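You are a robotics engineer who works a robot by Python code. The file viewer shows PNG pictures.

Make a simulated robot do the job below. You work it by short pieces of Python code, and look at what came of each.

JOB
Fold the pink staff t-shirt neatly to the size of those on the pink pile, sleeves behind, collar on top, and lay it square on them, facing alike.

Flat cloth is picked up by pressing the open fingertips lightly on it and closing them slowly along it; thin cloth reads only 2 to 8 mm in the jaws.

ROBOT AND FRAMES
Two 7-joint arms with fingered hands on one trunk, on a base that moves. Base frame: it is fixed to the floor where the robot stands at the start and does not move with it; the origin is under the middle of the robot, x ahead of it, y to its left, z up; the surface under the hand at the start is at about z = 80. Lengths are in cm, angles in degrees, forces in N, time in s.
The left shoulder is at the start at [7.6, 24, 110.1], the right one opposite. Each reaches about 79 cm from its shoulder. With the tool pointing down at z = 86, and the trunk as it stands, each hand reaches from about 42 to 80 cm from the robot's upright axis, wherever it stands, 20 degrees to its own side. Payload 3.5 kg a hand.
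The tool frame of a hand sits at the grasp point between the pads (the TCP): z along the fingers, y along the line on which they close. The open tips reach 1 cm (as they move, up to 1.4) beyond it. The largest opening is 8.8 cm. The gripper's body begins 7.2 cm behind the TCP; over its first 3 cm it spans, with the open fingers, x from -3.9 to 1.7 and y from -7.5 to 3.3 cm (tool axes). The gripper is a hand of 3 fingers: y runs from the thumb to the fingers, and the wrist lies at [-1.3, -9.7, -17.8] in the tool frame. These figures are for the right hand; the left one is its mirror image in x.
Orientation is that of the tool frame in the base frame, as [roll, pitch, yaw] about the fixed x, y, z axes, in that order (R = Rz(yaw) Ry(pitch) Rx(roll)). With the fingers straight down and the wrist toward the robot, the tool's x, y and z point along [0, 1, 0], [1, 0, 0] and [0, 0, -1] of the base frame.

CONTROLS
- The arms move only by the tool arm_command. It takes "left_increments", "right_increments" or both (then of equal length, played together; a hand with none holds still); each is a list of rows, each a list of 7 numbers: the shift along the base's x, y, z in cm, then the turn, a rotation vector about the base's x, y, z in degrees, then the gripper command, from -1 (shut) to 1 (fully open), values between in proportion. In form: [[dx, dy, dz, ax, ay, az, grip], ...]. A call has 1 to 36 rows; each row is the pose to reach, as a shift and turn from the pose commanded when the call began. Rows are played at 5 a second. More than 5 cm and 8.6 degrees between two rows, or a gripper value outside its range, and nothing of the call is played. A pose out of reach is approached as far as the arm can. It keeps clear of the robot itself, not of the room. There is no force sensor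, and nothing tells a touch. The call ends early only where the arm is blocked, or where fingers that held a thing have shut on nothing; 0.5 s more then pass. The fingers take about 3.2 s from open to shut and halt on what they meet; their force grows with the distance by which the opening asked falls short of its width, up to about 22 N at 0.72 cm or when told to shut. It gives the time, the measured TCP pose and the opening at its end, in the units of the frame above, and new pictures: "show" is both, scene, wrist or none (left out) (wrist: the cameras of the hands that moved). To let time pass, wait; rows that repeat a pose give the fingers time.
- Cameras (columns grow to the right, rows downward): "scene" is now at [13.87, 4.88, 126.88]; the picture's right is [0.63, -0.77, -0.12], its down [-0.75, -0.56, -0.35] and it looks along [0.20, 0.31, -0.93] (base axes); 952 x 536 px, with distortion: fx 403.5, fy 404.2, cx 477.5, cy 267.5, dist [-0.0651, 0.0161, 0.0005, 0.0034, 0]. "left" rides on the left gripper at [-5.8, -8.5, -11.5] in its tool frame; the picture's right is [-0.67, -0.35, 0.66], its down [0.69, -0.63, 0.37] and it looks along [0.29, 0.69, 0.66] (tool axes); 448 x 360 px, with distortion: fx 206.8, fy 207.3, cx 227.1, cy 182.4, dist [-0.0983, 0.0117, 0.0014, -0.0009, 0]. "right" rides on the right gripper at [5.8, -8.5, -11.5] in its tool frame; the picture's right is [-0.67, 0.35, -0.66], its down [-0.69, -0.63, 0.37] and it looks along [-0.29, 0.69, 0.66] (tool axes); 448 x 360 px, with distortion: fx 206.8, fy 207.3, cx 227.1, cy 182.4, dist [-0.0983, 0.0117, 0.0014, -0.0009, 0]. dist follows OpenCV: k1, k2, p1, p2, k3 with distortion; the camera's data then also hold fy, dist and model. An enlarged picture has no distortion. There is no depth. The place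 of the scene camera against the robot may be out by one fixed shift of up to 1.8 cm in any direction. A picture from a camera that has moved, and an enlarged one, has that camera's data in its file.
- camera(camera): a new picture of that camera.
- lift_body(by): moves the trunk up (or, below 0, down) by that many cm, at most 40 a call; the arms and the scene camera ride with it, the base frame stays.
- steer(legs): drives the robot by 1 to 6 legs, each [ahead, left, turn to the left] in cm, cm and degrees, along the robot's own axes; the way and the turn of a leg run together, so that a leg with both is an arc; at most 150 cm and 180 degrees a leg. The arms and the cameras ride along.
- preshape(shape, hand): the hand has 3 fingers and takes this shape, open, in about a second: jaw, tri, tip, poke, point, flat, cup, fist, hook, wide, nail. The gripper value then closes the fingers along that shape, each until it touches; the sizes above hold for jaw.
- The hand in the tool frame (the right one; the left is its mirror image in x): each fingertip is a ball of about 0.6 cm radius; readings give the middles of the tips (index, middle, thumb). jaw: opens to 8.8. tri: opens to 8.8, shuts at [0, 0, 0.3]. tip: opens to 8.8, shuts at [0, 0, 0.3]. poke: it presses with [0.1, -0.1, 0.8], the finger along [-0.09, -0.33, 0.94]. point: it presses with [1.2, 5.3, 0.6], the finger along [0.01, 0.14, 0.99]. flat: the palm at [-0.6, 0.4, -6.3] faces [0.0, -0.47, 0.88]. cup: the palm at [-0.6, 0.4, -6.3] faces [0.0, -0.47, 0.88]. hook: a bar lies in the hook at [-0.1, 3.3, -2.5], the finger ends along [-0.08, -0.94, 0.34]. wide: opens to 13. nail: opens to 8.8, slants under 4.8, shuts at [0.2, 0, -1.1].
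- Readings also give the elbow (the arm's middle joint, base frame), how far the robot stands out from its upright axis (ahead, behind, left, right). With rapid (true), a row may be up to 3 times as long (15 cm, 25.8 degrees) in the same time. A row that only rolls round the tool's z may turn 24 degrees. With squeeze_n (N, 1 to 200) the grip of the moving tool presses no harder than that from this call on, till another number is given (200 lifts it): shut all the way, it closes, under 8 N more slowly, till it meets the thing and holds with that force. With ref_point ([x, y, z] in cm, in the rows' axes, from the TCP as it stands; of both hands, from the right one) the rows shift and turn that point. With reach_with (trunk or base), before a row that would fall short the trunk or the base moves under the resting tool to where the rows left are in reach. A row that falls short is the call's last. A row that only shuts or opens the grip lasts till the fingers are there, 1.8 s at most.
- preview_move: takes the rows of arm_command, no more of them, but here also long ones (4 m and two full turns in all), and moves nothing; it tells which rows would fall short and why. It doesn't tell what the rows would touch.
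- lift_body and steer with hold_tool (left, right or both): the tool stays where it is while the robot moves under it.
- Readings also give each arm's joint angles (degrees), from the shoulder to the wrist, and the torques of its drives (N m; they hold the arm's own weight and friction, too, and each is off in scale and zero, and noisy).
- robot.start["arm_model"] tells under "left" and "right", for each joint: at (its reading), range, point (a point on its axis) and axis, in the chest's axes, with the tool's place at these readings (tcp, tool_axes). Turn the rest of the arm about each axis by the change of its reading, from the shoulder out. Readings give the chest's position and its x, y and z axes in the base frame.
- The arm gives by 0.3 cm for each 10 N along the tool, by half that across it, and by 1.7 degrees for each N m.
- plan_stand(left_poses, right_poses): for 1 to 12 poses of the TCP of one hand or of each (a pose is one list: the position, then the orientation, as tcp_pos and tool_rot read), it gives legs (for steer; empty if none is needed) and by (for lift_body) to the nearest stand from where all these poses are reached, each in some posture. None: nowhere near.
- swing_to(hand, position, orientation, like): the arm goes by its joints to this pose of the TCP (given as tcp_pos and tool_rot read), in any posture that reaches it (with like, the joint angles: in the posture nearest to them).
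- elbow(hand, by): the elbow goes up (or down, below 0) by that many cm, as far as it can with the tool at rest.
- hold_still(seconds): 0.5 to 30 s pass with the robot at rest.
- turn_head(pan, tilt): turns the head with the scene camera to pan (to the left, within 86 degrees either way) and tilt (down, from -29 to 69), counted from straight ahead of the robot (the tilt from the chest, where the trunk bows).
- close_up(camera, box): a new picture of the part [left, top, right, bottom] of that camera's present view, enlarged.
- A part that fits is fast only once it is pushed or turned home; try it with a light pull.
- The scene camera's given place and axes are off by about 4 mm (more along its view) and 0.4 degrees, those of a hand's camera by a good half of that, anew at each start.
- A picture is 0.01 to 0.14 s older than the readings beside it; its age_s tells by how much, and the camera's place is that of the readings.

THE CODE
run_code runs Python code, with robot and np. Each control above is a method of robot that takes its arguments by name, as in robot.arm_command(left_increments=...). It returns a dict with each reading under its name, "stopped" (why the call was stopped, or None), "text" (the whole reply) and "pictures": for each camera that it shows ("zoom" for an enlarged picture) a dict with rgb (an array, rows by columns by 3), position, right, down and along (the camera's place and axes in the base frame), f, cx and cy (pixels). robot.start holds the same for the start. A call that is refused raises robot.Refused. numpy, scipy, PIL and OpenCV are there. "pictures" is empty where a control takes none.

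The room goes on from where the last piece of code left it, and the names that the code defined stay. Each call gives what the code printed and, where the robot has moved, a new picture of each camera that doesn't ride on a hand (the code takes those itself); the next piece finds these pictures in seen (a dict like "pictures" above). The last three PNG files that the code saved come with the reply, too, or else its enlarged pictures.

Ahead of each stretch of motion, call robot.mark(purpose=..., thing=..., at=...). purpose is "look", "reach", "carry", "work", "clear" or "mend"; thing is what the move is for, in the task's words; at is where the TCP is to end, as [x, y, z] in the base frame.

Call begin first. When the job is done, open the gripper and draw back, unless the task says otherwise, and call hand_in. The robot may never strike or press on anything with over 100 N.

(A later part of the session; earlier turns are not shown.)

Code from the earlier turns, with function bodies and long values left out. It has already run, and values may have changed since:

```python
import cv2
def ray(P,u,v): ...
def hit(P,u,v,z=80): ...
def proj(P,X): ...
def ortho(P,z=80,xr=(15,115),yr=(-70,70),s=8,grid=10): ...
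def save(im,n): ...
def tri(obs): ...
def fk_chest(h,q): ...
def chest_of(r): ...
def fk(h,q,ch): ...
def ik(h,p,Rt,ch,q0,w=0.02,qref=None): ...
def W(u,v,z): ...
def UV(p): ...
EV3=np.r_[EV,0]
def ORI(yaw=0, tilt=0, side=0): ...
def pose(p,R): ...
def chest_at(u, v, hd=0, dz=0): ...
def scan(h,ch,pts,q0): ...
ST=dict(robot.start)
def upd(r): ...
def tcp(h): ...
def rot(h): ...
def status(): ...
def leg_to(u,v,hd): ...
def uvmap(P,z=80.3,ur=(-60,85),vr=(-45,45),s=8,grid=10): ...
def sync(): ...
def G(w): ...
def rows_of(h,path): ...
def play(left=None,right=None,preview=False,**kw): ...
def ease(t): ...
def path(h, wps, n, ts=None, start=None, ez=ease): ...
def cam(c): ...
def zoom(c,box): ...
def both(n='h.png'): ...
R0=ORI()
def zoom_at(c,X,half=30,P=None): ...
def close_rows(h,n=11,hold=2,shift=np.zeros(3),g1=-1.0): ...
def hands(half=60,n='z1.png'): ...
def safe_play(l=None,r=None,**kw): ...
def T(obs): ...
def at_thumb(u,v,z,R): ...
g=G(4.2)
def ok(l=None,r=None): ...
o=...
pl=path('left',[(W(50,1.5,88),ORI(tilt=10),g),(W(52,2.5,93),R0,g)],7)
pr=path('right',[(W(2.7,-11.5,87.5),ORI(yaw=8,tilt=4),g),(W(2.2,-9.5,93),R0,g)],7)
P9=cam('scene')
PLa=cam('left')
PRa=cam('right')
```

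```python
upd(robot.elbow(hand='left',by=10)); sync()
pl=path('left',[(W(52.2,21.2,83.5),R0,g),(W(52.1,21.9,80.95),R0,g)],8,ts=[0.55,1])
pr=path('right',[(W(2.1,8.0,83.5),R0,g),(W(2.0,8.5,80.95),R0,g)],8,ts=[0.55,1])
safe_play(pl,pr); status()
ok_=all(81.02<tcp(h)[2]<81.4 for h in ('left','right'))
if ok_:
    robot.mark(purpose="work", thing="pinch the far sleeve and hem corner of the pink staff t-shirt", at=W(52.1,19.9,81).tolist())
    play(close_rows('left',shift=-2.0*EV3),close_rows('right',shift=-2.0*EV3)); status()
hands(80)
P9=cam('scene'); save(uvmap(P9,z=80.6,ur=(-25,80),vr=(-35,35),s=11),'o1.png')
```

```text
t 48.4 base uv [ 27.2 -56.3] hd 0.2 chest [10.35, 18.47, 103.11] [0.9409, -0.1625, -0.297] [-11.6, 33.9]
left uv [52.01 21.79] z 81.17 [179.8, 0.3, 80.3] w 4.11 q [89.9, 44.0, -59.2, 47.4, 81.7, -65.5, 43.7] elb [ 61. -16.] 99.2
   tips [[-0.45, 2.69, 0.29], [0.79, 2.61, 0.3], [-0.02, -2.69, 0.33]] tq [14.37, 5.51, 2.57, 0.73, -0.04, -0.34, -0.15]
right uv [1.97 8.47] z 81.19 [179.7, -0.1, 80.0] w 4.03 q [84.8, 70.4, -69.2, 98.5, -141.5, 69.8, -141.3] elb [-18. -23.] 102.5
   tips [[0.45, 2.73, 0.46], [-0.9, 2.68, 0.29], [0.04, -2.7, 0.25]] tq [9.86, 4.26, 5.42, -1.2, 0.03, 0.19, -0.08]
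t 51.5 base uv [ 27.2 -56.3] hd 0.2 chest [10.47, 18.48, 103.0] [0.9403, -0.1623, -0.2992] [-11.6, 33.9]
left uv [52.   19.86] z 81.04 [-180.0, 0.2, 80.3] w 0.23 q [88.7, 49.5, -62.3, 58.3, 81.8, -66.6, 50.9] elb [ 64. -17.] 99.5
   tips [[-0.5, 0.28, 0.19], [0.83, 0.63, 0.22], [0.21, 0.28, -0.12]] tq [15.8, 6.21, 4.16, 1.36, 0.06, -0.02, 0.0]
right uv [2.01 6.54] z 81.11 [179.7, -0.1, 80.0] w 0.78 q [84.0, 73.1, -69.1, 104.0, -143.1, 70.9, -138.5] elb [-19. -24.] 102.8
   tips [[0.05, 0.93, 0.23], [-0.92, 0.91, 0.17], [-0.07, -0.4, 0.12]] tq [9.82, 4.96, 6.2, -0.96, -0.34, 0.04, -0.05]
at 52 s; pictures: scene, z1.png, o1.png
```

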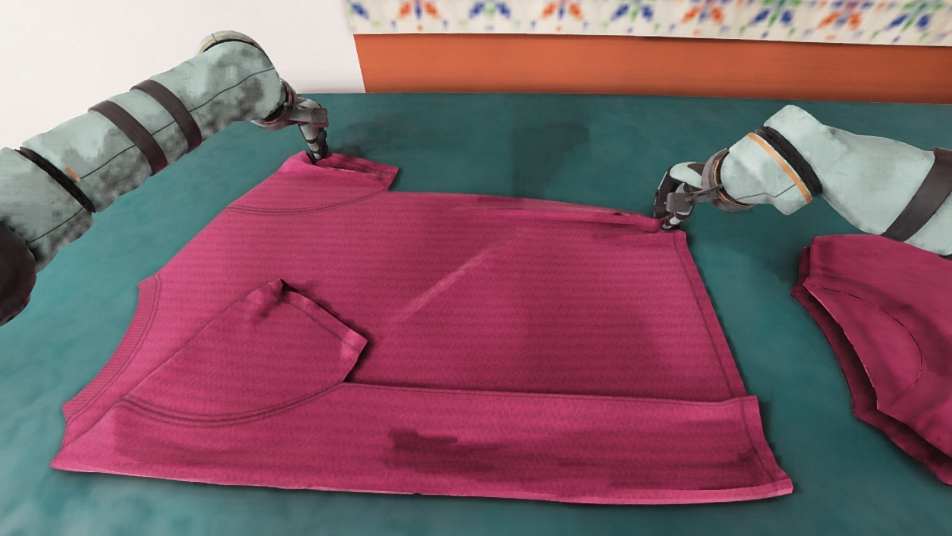

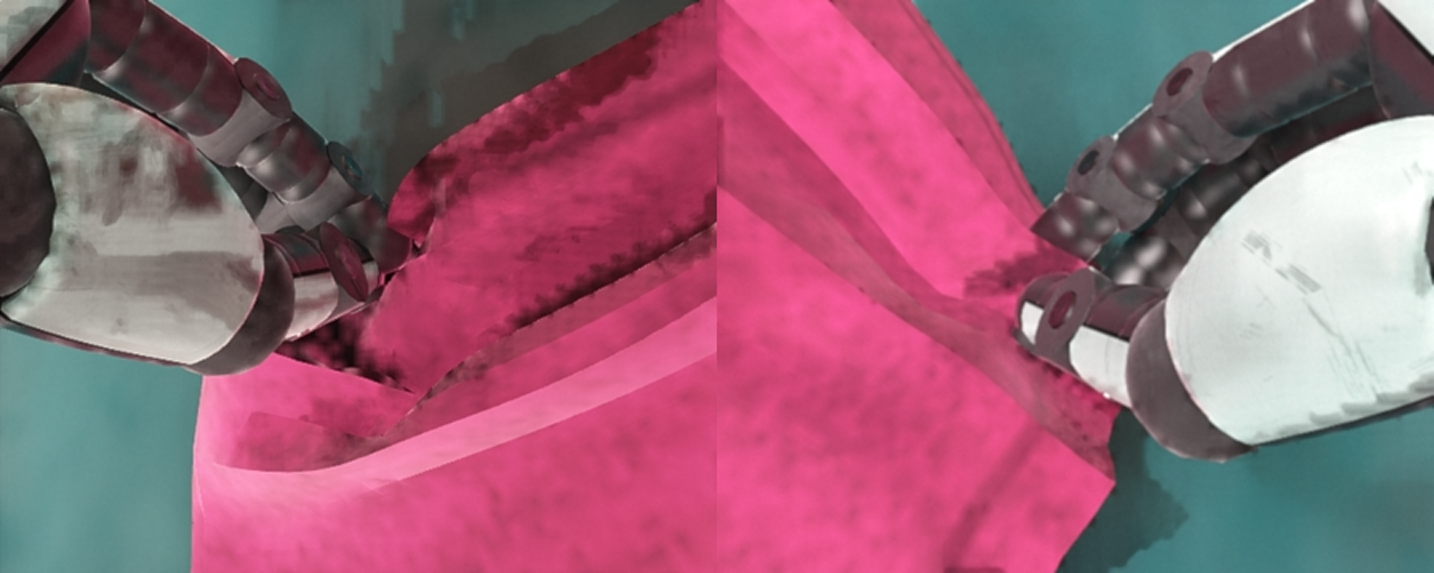

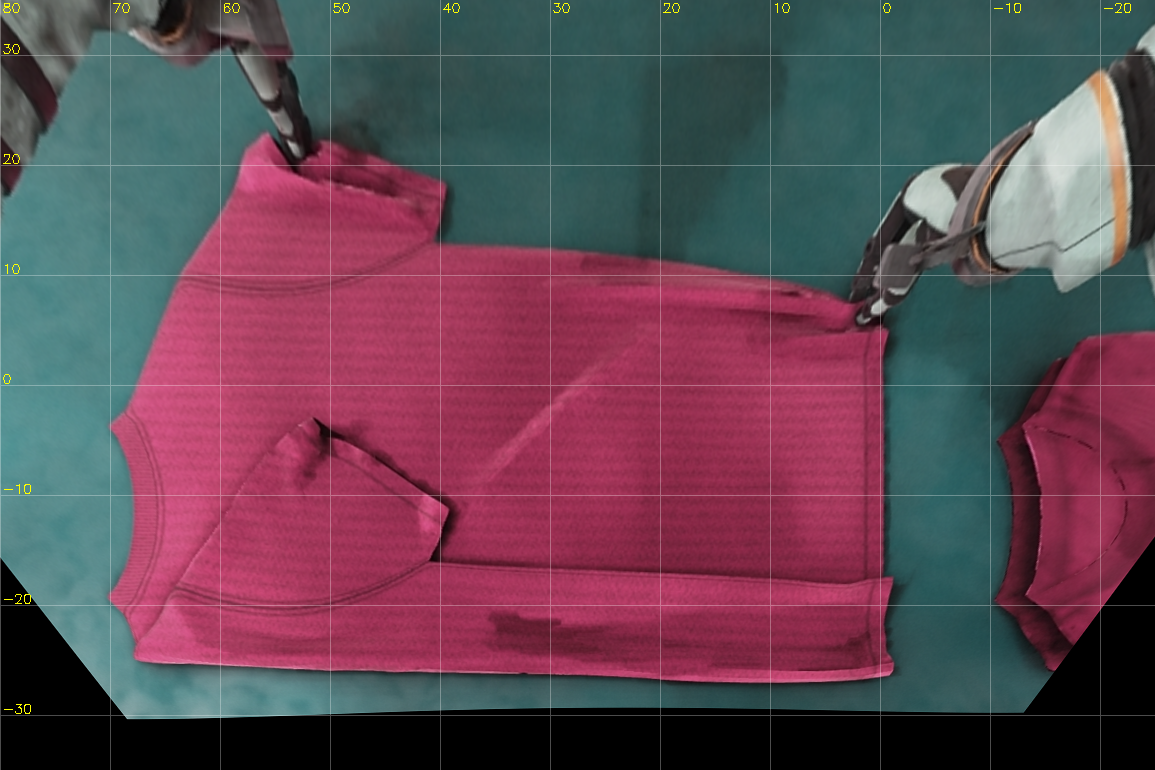

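```python
ZS1=zoom('scene',[265,115,405,200]); save(ZS1['rgb'],'z2.png')
ZA=zoom_at('left',tcp('left'),40); im=(255*(ZA['rgb']/255.)**0.6).astype('u1'); save(cv2.resize(im,None,fx=2,fy=2,interpolation=cv2.INTER_CUBIC),'z1.png')
ZS2=zoom('scene',[600,170,740,255]); save(ZS2['rgb'],'z3.png')
```

```text
at 53 s; pictures: z2.png, z1.png, z3.png
```

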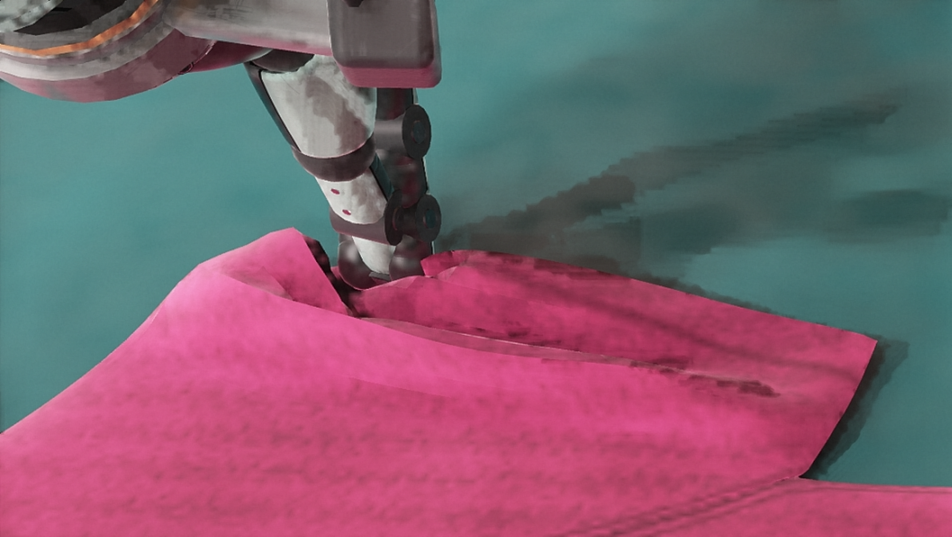

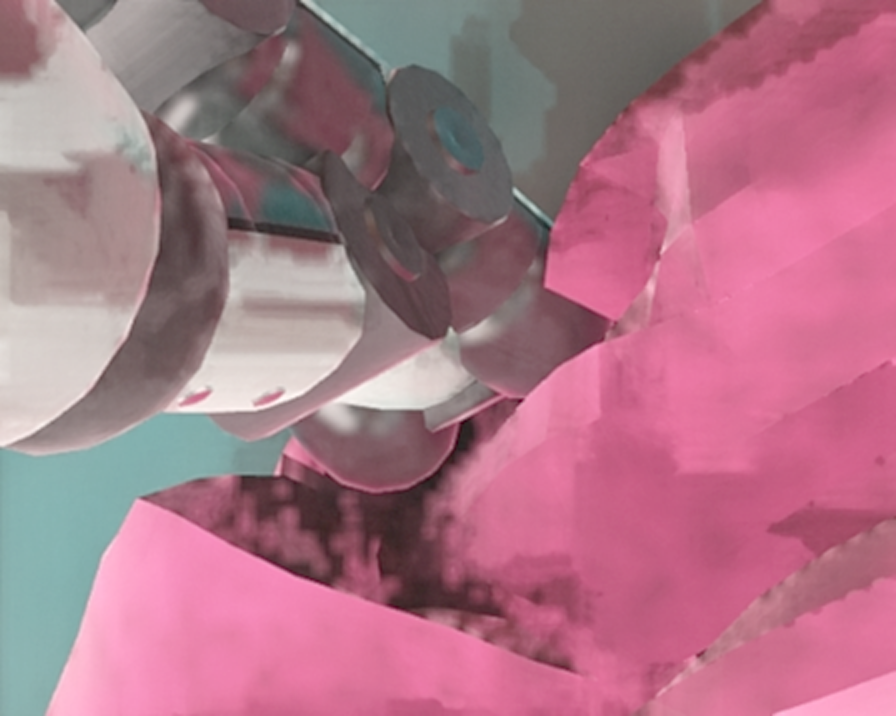

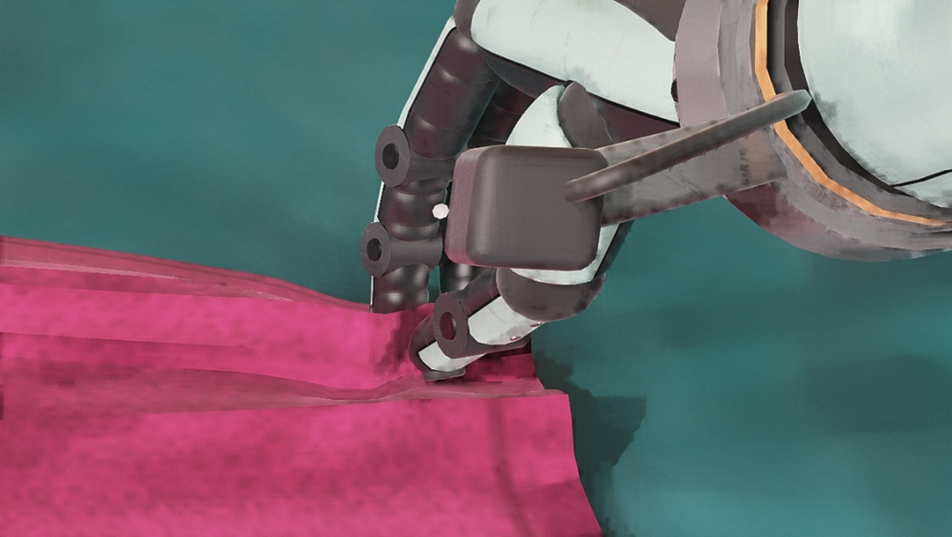

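```python
robot.mark(purpose="mend", thing="take the far sleeve anew after an empty pinch", at=W(52,19,84.5).tolist())
pl=path('left',[(W(52.1,19.9,83.3),R0,G(1.5)),(W(52,19.3,84.6),R0,G(4.6))],8,ts=[0.35,1],ez=lambda t:t)
safe_play(pl,None); status()
PLa=cam('left'); ZA=zoom_at('left',W(51,20,81),80); save(cv2.resize(ZA['rgb'],None,fx=2,fy=2,interpolation=cv2.INTER_CUBIC),'z1.png')
ZS1=zoom('scene',[265,115,405,200]); save(ZS1['rgb'],'z2.png')
save(np.hstack([uvmap(PLa,z=80.5,ur=(35,65),vr=(3,33),s=20,grid=5),uvmap(ZS1,z=80.8,ur=(35,65),vr=(3,33),s=20,grid=5)]),'o2.png')
```

```text
t 54.6 base uv [ 27.2 -56.3] hd 0.2 chest [10.47, 18.48, 103.0] [0.9403, -0.1624, -0.2992] [-11.6, 33.9]
left uv [51.94 19.19] z 84.65 [-180.0, 0.1, 80.3] w 4.24 q [91.0, 52.1, -61.2, 62.2, 84.4, -71.9, 53.5] elb [ 64. -17.] 101.1
   tips [[-0.47, 2.78, 0.35], [0.94, 2.82, 0.36], [0.02, -2.92, 0.22]] tq [17.05, 6.31, 5.25, 1.0, -0.05, 0.28, -0.08]
right uv [2.02 6.52] z 81.11 [179.7, -0.1, 80.0] w 0.68 q [84.0, 73.2, -69.1, 104.0, -143.1, 71.0, -138.4] elb [-19. -24.] 102.8
   tips [[0.69, 0.74, 0.31], [-0.9, 1.05, 0.12], [0.15, -0.4, 0.13]] tq [9.62, 4.74, 5.87, -1.29, -0.24, 0.05, -0.07]
at 55 s; pictures: scene, z1.png, z2.png, o2.png
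```

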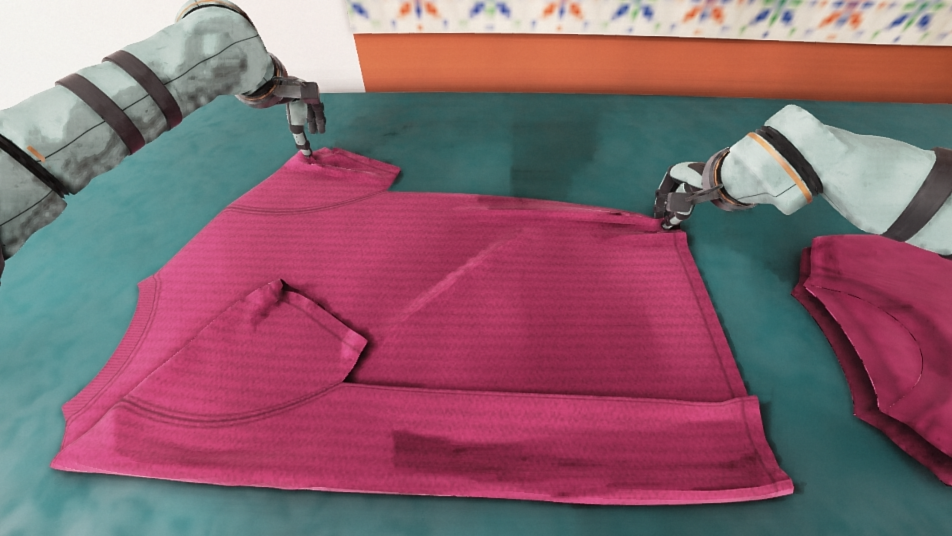

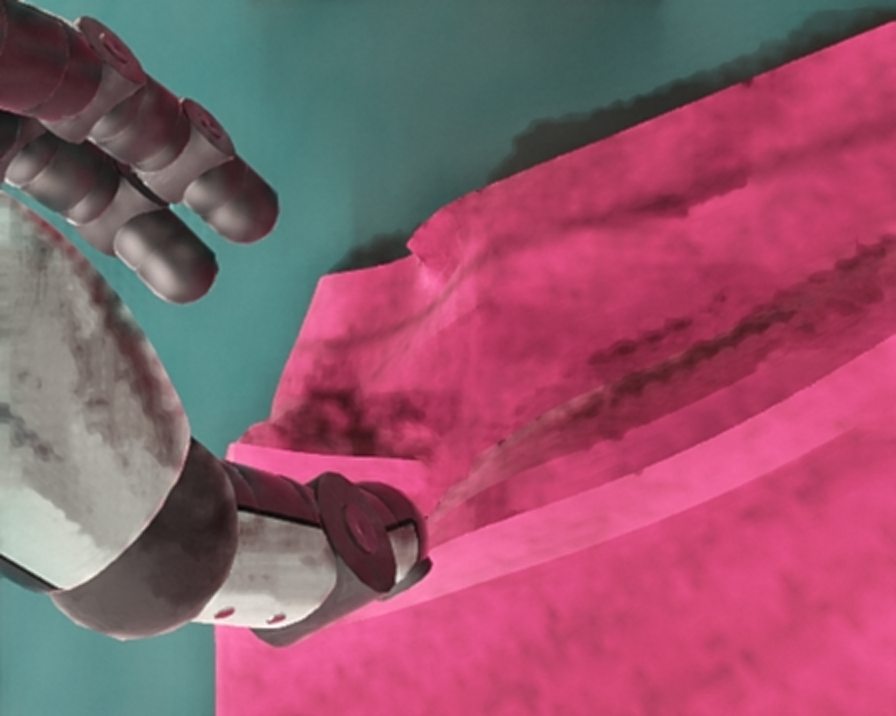

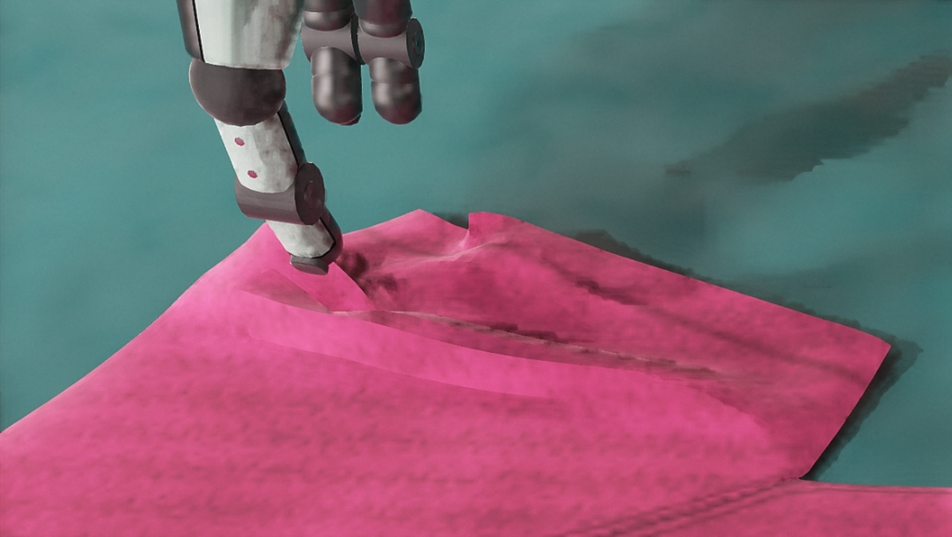

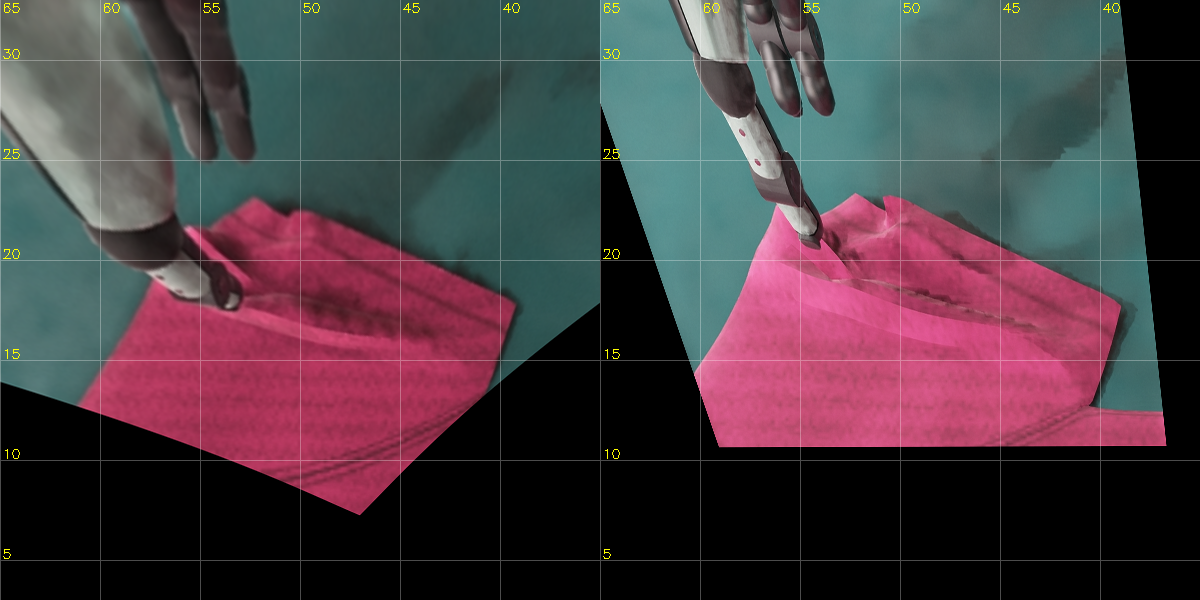

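```python
g3=G(3.8)
pl=path('left',[(W(52.2,17.7,83.6),R0,g3),(W(52.2,17.6,81.05),R0,g3)],6,ts=[0.45,1])
safe_play(pl,None)
play(close_rows('left',n=10),None); status()
ZA=zoom_at('left',tcp('left'),70); save(cv2.resize(ZA['rgb'],None,fx=2,fy=2,interpolation=cv2.INTER_CUBIC),'z1.png')
ZS1=zoom('scene',[255,125,395,210]); save(ZS1['rgb'],'z2.png')
P9=cam('scene'); save(uvmap(P9,z=80.6,ur=(-25,80),vr=(-35,35),s=11),'o1.png')
```

```text
t 59.5 base uv [ 27.2 -56.3] hd 0.2 chest [10.45, 18.48, 103.0] [0.9403, -0.1624, -0.299] [-11.6, 33.9]
left uv [52.16 17.47] z 81.13 [-180.0, 0.2, 80.3] w 0.55 q [86.3, 54.3, -61.7, 68.6, 80.4, -68.9, 57.2] elb [ 66. -18.] 99.5
   tips [[-0.7, 0.72, 0.13], [1.07, 0.72, 0.16], [-0.02, -0.33, -0.03]] tq [16.1, 6.13, 5.01, 1.21, -0.01, 0.23, -0.14]
right uv [2.02 6.52] z 81.11 [179.7, -0.1, 80.0] w 0.65 q [84.0, 73.1, -69.1, 104.0, -143.1, 70.9, -138.4] elb [-19. -24.] 102.8
   tips [[0.69, 0.74, 0.31], [-0.9, 1.05, 0.12], [0.15, -0.4, 0.13]] tq [9.74, 4.71, 5.82, -1.2, -0.11, 0.16, -0.09]
at 60 s; pictures: scene, z1.png, z2.png, o1.png
```

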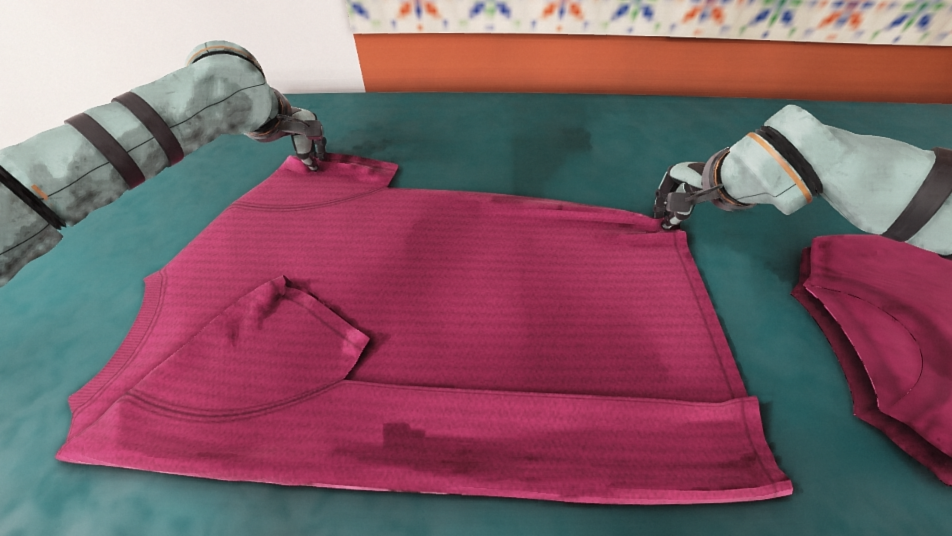

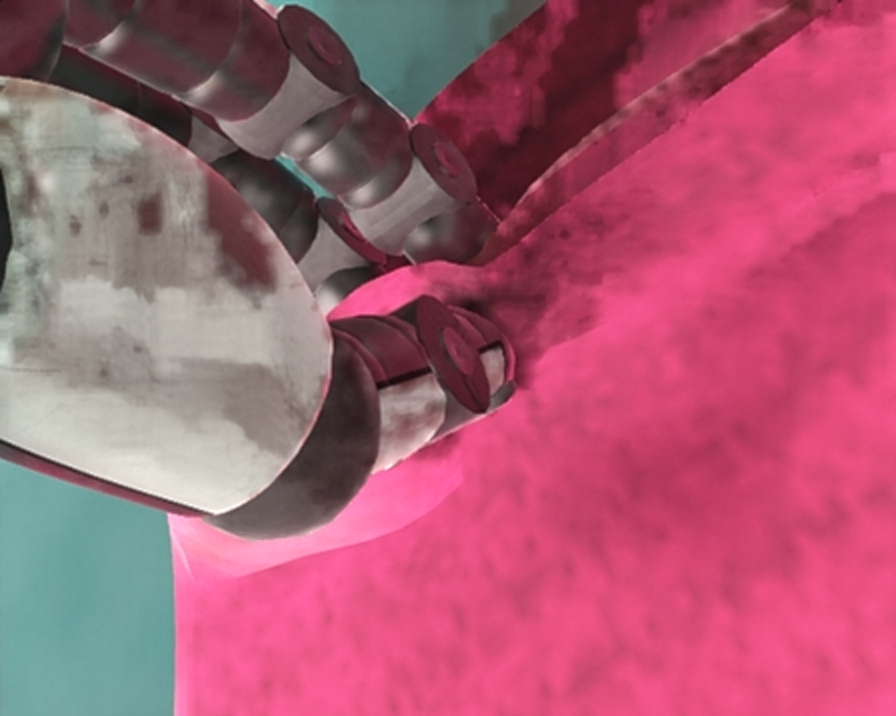

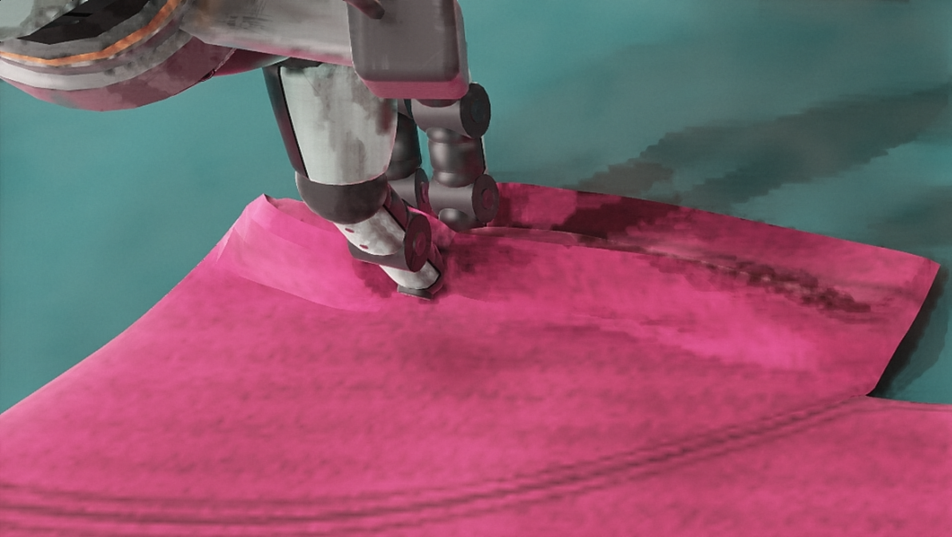

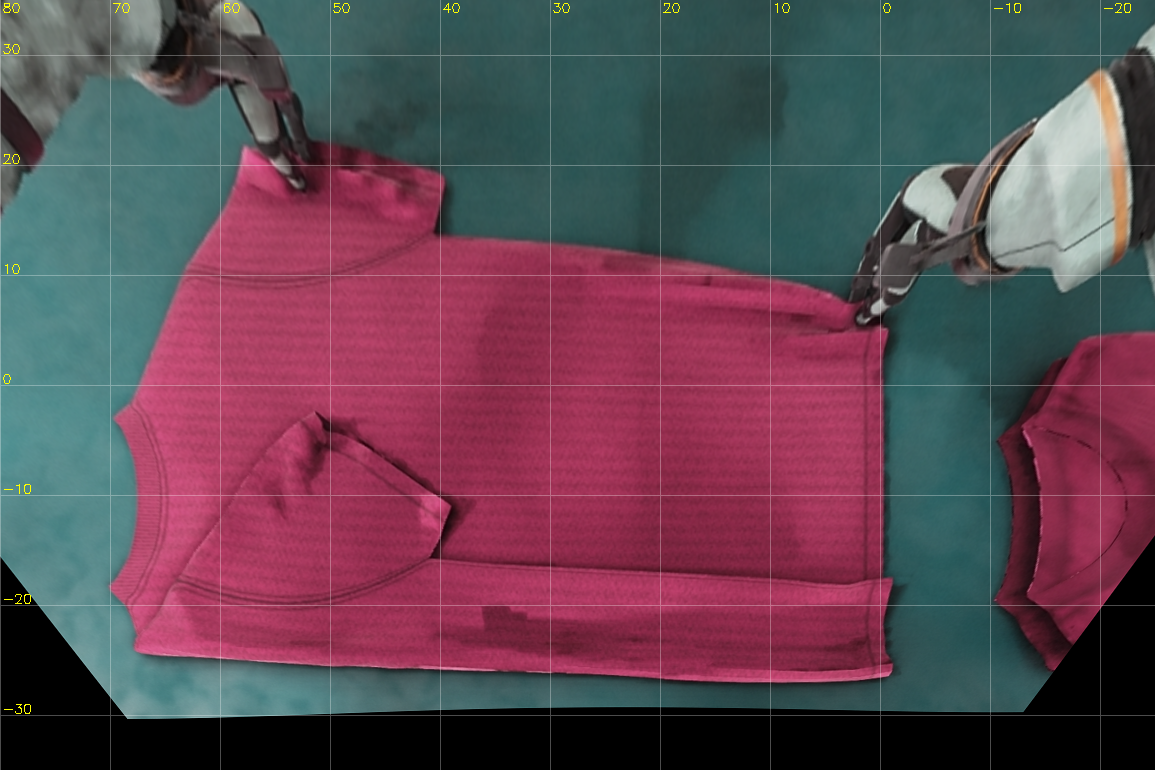

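```python
robot.mark(purpose="work", thing="fold the far side and sleeve of the pink staff t-shirt over its back", at=W(52.5,-11.8,83).tolist())
pl=path('left',[(W(52.2,15.5,87),R0,-1),(W(52.4,8.8,93.6),R0,-1)],11)
pr=path('right',[(W(2.0,5.3,84),R0,-1),(W(2.1,1.0,86.6),R0,-1)],11)
safe_play(pl,pr); status()
if min(ST['left_grip_width'],ST['right_grip_width'])>0.25:
    r=upd(robot.steer(legs=[[-12,0,0]],hold_tool='right')); status(); sync()
hands(110)
P9=cam('scene'); save(uvmap(P9,z=80.8,ur=(-25,80),vr=(-35,35),s=11),'o1.png')
```

```text
t 62.5 base uv [ 27.2 -56.3] hd 0.2 chest [10.46, 18.48, 103.01] [0.9403, -0.1624, -0.2991] [-11.6, 33.9]
left uv [52.34  8.69] z 93.64 [179.9, 0.2, 80.3] w 0.21 q [94.1, 72.5, -59.6, 96.2, 95.2, -87.0, 73.6] elb [ 72. -23.] 106.49
   tips [[-0.5, 0.71, 0.24], [1.03, 0.69, 0.33], [0.23, -0.2, 0.12]] tq [14.48, 6.02, 5.76, -0.12, -0.1, 0.01, -0.08]
right uv [2.1  1.01] z 86.63 [179.7, -0.1, 80.0] w 0.65 q [88.0, 82.8, -66.8, 118.5, -140.5, 78.6, -137.0] elb [-21. -27.] 106.4
   tips [[0.69, 0.74, 0.31], [-0.9, 1.05, 0.12], [0.15, -0.4, 0.13]] tq [10.32, 4.36, 7.06, -1.81, -0.33, -0.08, -0.06]
at 63 s; pictures: scene, z1.png, o1.png
```

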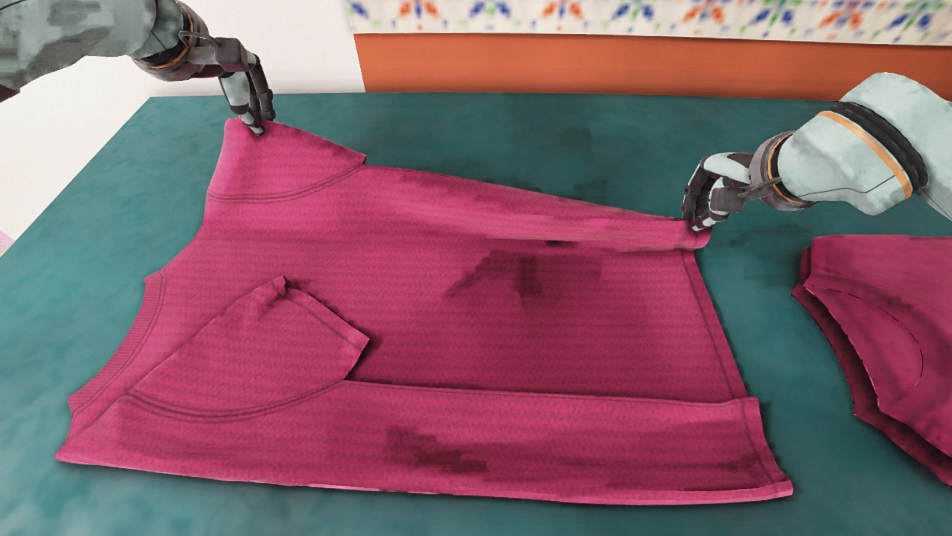

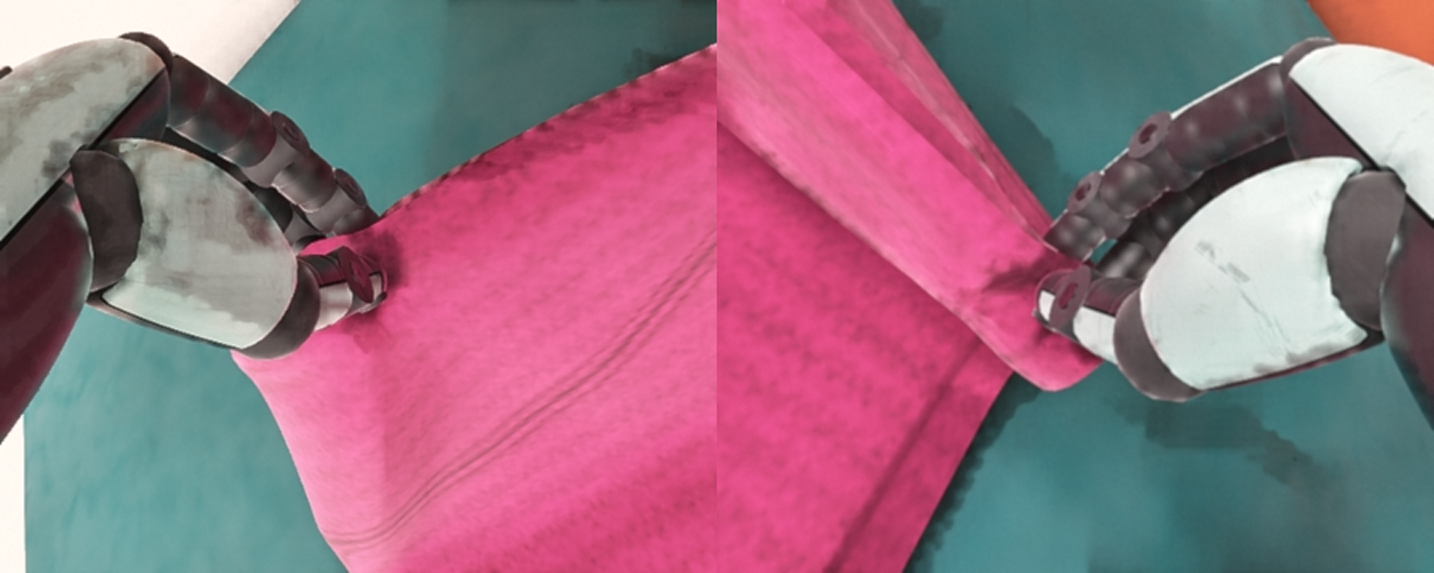

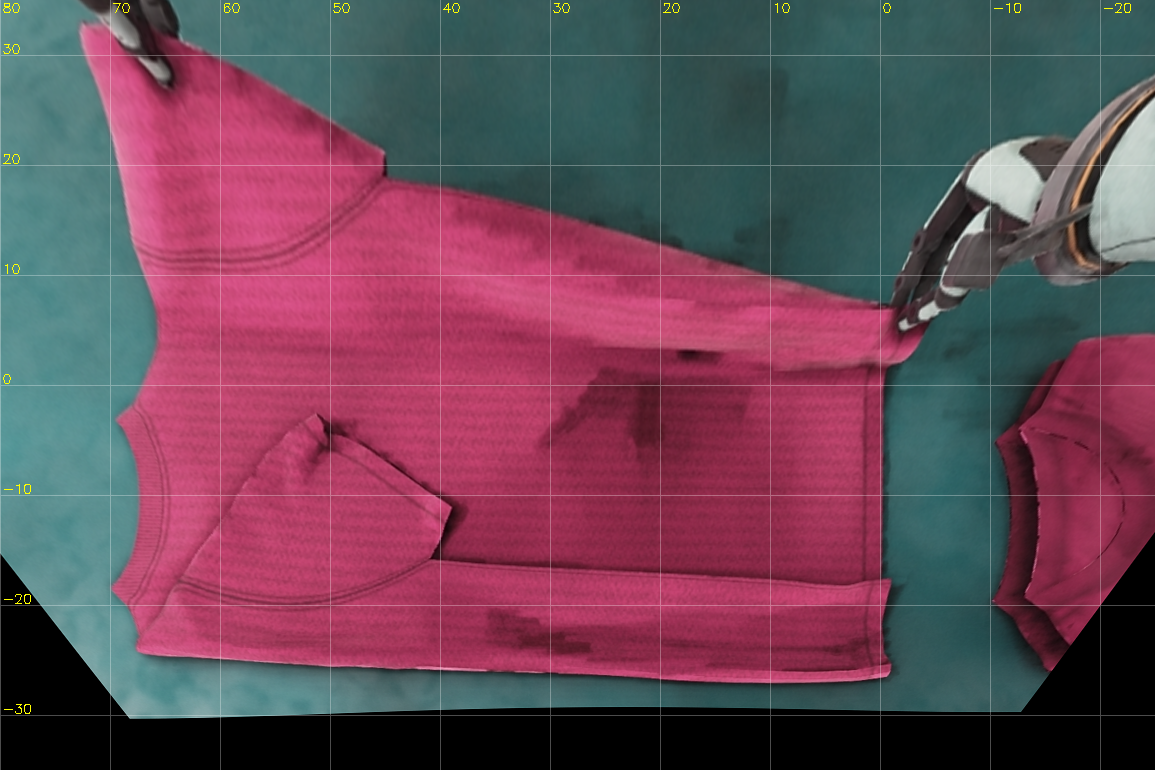

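```python
r=upd(robot.steer(legs=[[-12,0,0]],hold_tool='right')); sync()
pl=path('left',[(W(52.7,-8,90.5),ORI(tilt=-4),-1),(W(52.8,-11,85.3),ORI(tilt=-8),-1)],9)
pr=path('right',[(W(2.2,-3,85.8),ORI(tilt=-4),-1),(W(2.2,-5.5,84.0),ORI(tilt=-8),-1)],9)
safe_play(pl,pr); status()
hands(110)
P9=cam('scene'); save(uvmap(P9,z=81,ur=(-25,80),vr=(-35,35),s=11),'o1.png')
```

```text
t 68.7 base uv [ 26.9 -68. ] hd 0.0 chest [-1.3, 20.52, 103.0] [0.9399, -0.1639, -0.2995] [-11.5, 33.9]
left uv [ 52.82 -11.01] z 85.31 [-172.1, 0.1, 80.3] w 0.21 q [84.6, 79.7, -62.2, 111.9, 94.0, -84.1, 81.3] elb [ 75. -38.] 104.9
   tips [[-0.5, 0.71, 0.24], [1.03, 0.69, 0.33], [0.23, -0.2, 0.12]] tq [12.59, 6.21, 6.02, 0.11, -0.06, -0.03, -0.06]
right uv [ 2.21 -5.56] z 84.03 [-171.8, 0.0, 80.2] w 0.65 q [91.1, 71.4, -70.3, 97.6, -131.7, 79.2, -150.5] elb [-18. -35.] 104.8
   tips [[0.69, 0.74, 0.31], [-0.9, 1.05, 0.12], [0.15, -0.4, 0.13]] tq [12.21, 5.18, 7.51, -1.44, -0.28, -0.1, -0.05]
at 69 s; pictures: scene, z1.png, o1.png
```

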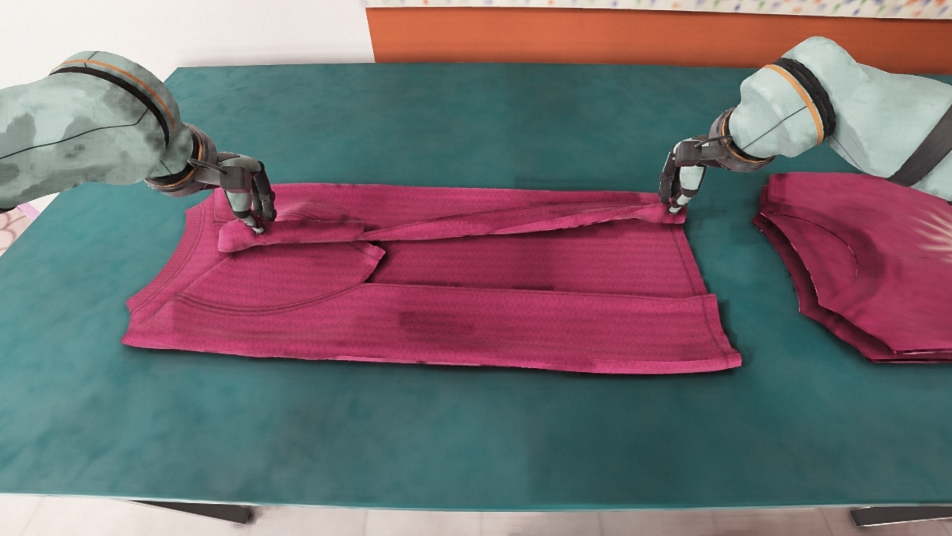

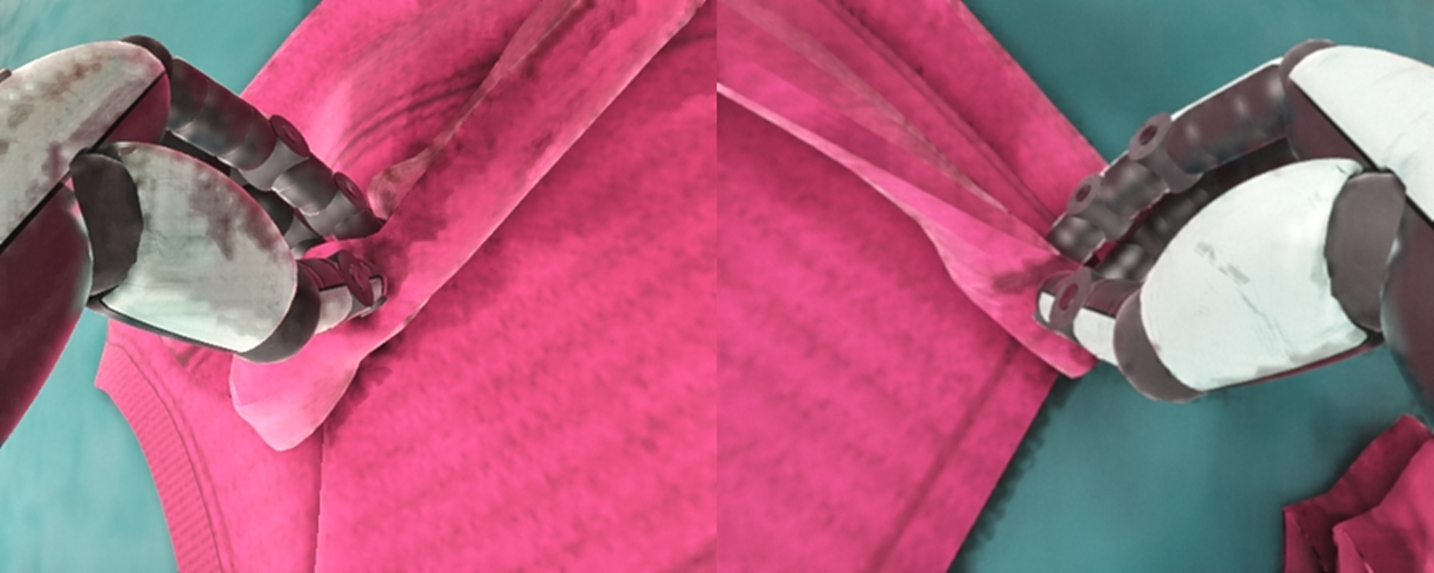

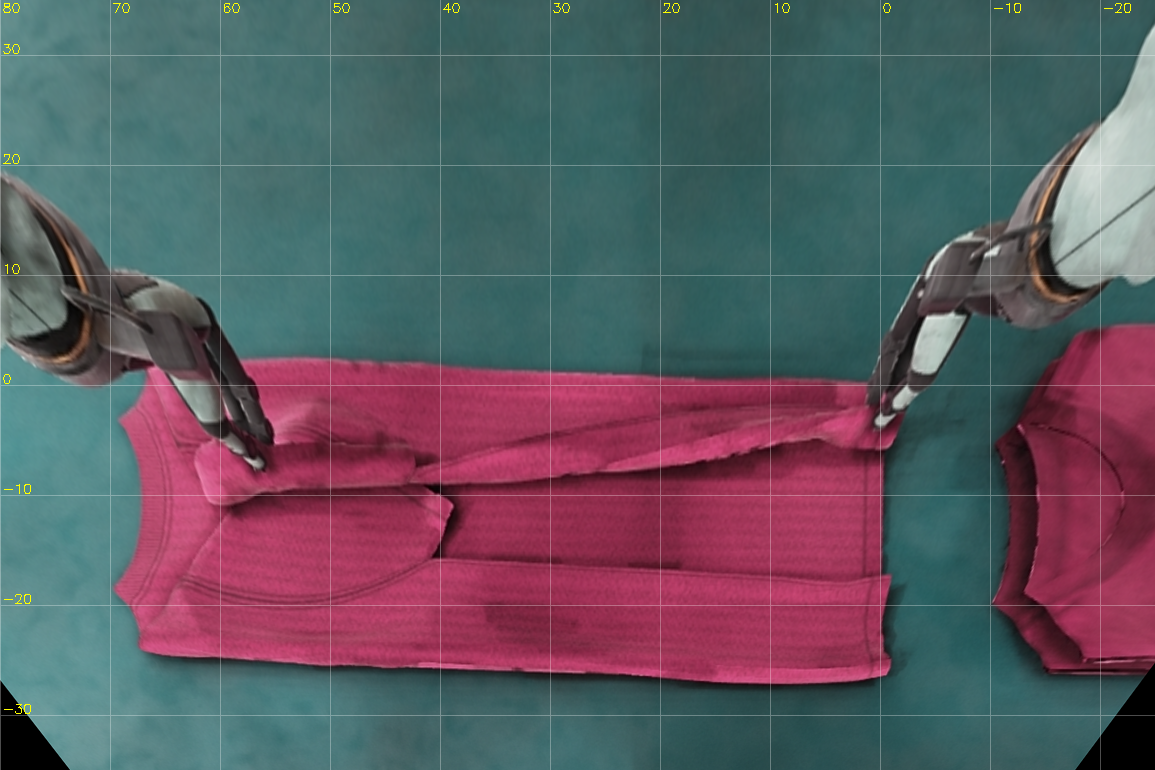

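```python
Rk=ORI(tilt=-16)
pl=path('left',[(W(52.8,-10.8,83.4),ORI(tilt=-12),-1)],4)
pr=path('right',[(W(2.2,-5.2,82.7),ORI(tilt=-12),-1)],4)
pl+=path('left',[(W(52.6,-10.6,83.6),ORI(tilt=-14),G(2)),(W(52.2,-8.6,85.8),Rk,g)],9,start=pl[-1],ts=[0.5,1],ez=lambda t:t)
pr+=path('right',[(W(2.2,-5.2,82.9),ORI(tilt=-14),G(2)),(W(2.2,-4.2,85.0),Rk,g)],9,start=pr[-1],ts=[0.5,1],ez=lambda t:t)
safe_play(pl,pr); status()
ZA,ZB=hands(100)
P9=cam('scene'); save(uvmap(P9,z=81,ur=(-25,80),vr=(-35,35),s=11),'o1.png')
ZS1=zoom('scene',[200,170,400,280]); ZS2=zoom('scene',[560,160,720,250]); save(np.vstack([ZS1['rgb'],ZS2['rgb']]),'z2.png')
```

```text
t 71.7 base uv [ 26.9 -68. ] hd 0.0 chest [-1.28, 20.52, 103.0] [0.9399, -0.1639, -0.2997] [-11.5, 33.9]
left uv [52.2  -8.66] z 85.84 [-163.9, -0.1, 80.3] w 4.11 q [89.8, 72.3, -64.0, 98.5, 105.4, -92.1, 75.9] elb [ 72. -35.] 104.8
   tips [[-0.56, 2.69, 0.3], [0.9, 2.73, 0.32], [0.09, -2.82, 0.23]] tq [14.59, 6.71, 5.98, 0.59, -0.14, 0.17, -0.04]
right uv [ 2.22 -4.21] z 85.05 [-163.9, -0.1, 80.3] w 4.13 q [95.9, 66.4, -72.4, 85.6, -124.2, 85.9, -162.1] elb [-16. -32.] 105.5
   tips [[0.49, 2.71, 0.34], [-0.84, 2.67, 0.32], [0.04, -2.81, 0.22]] tq [13.21, 5.01, 7.42, -1.14, -0.23, -0.09, 0.01]
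at 72 s; pictures: scene, z1.png, o1.png, z2.png
```

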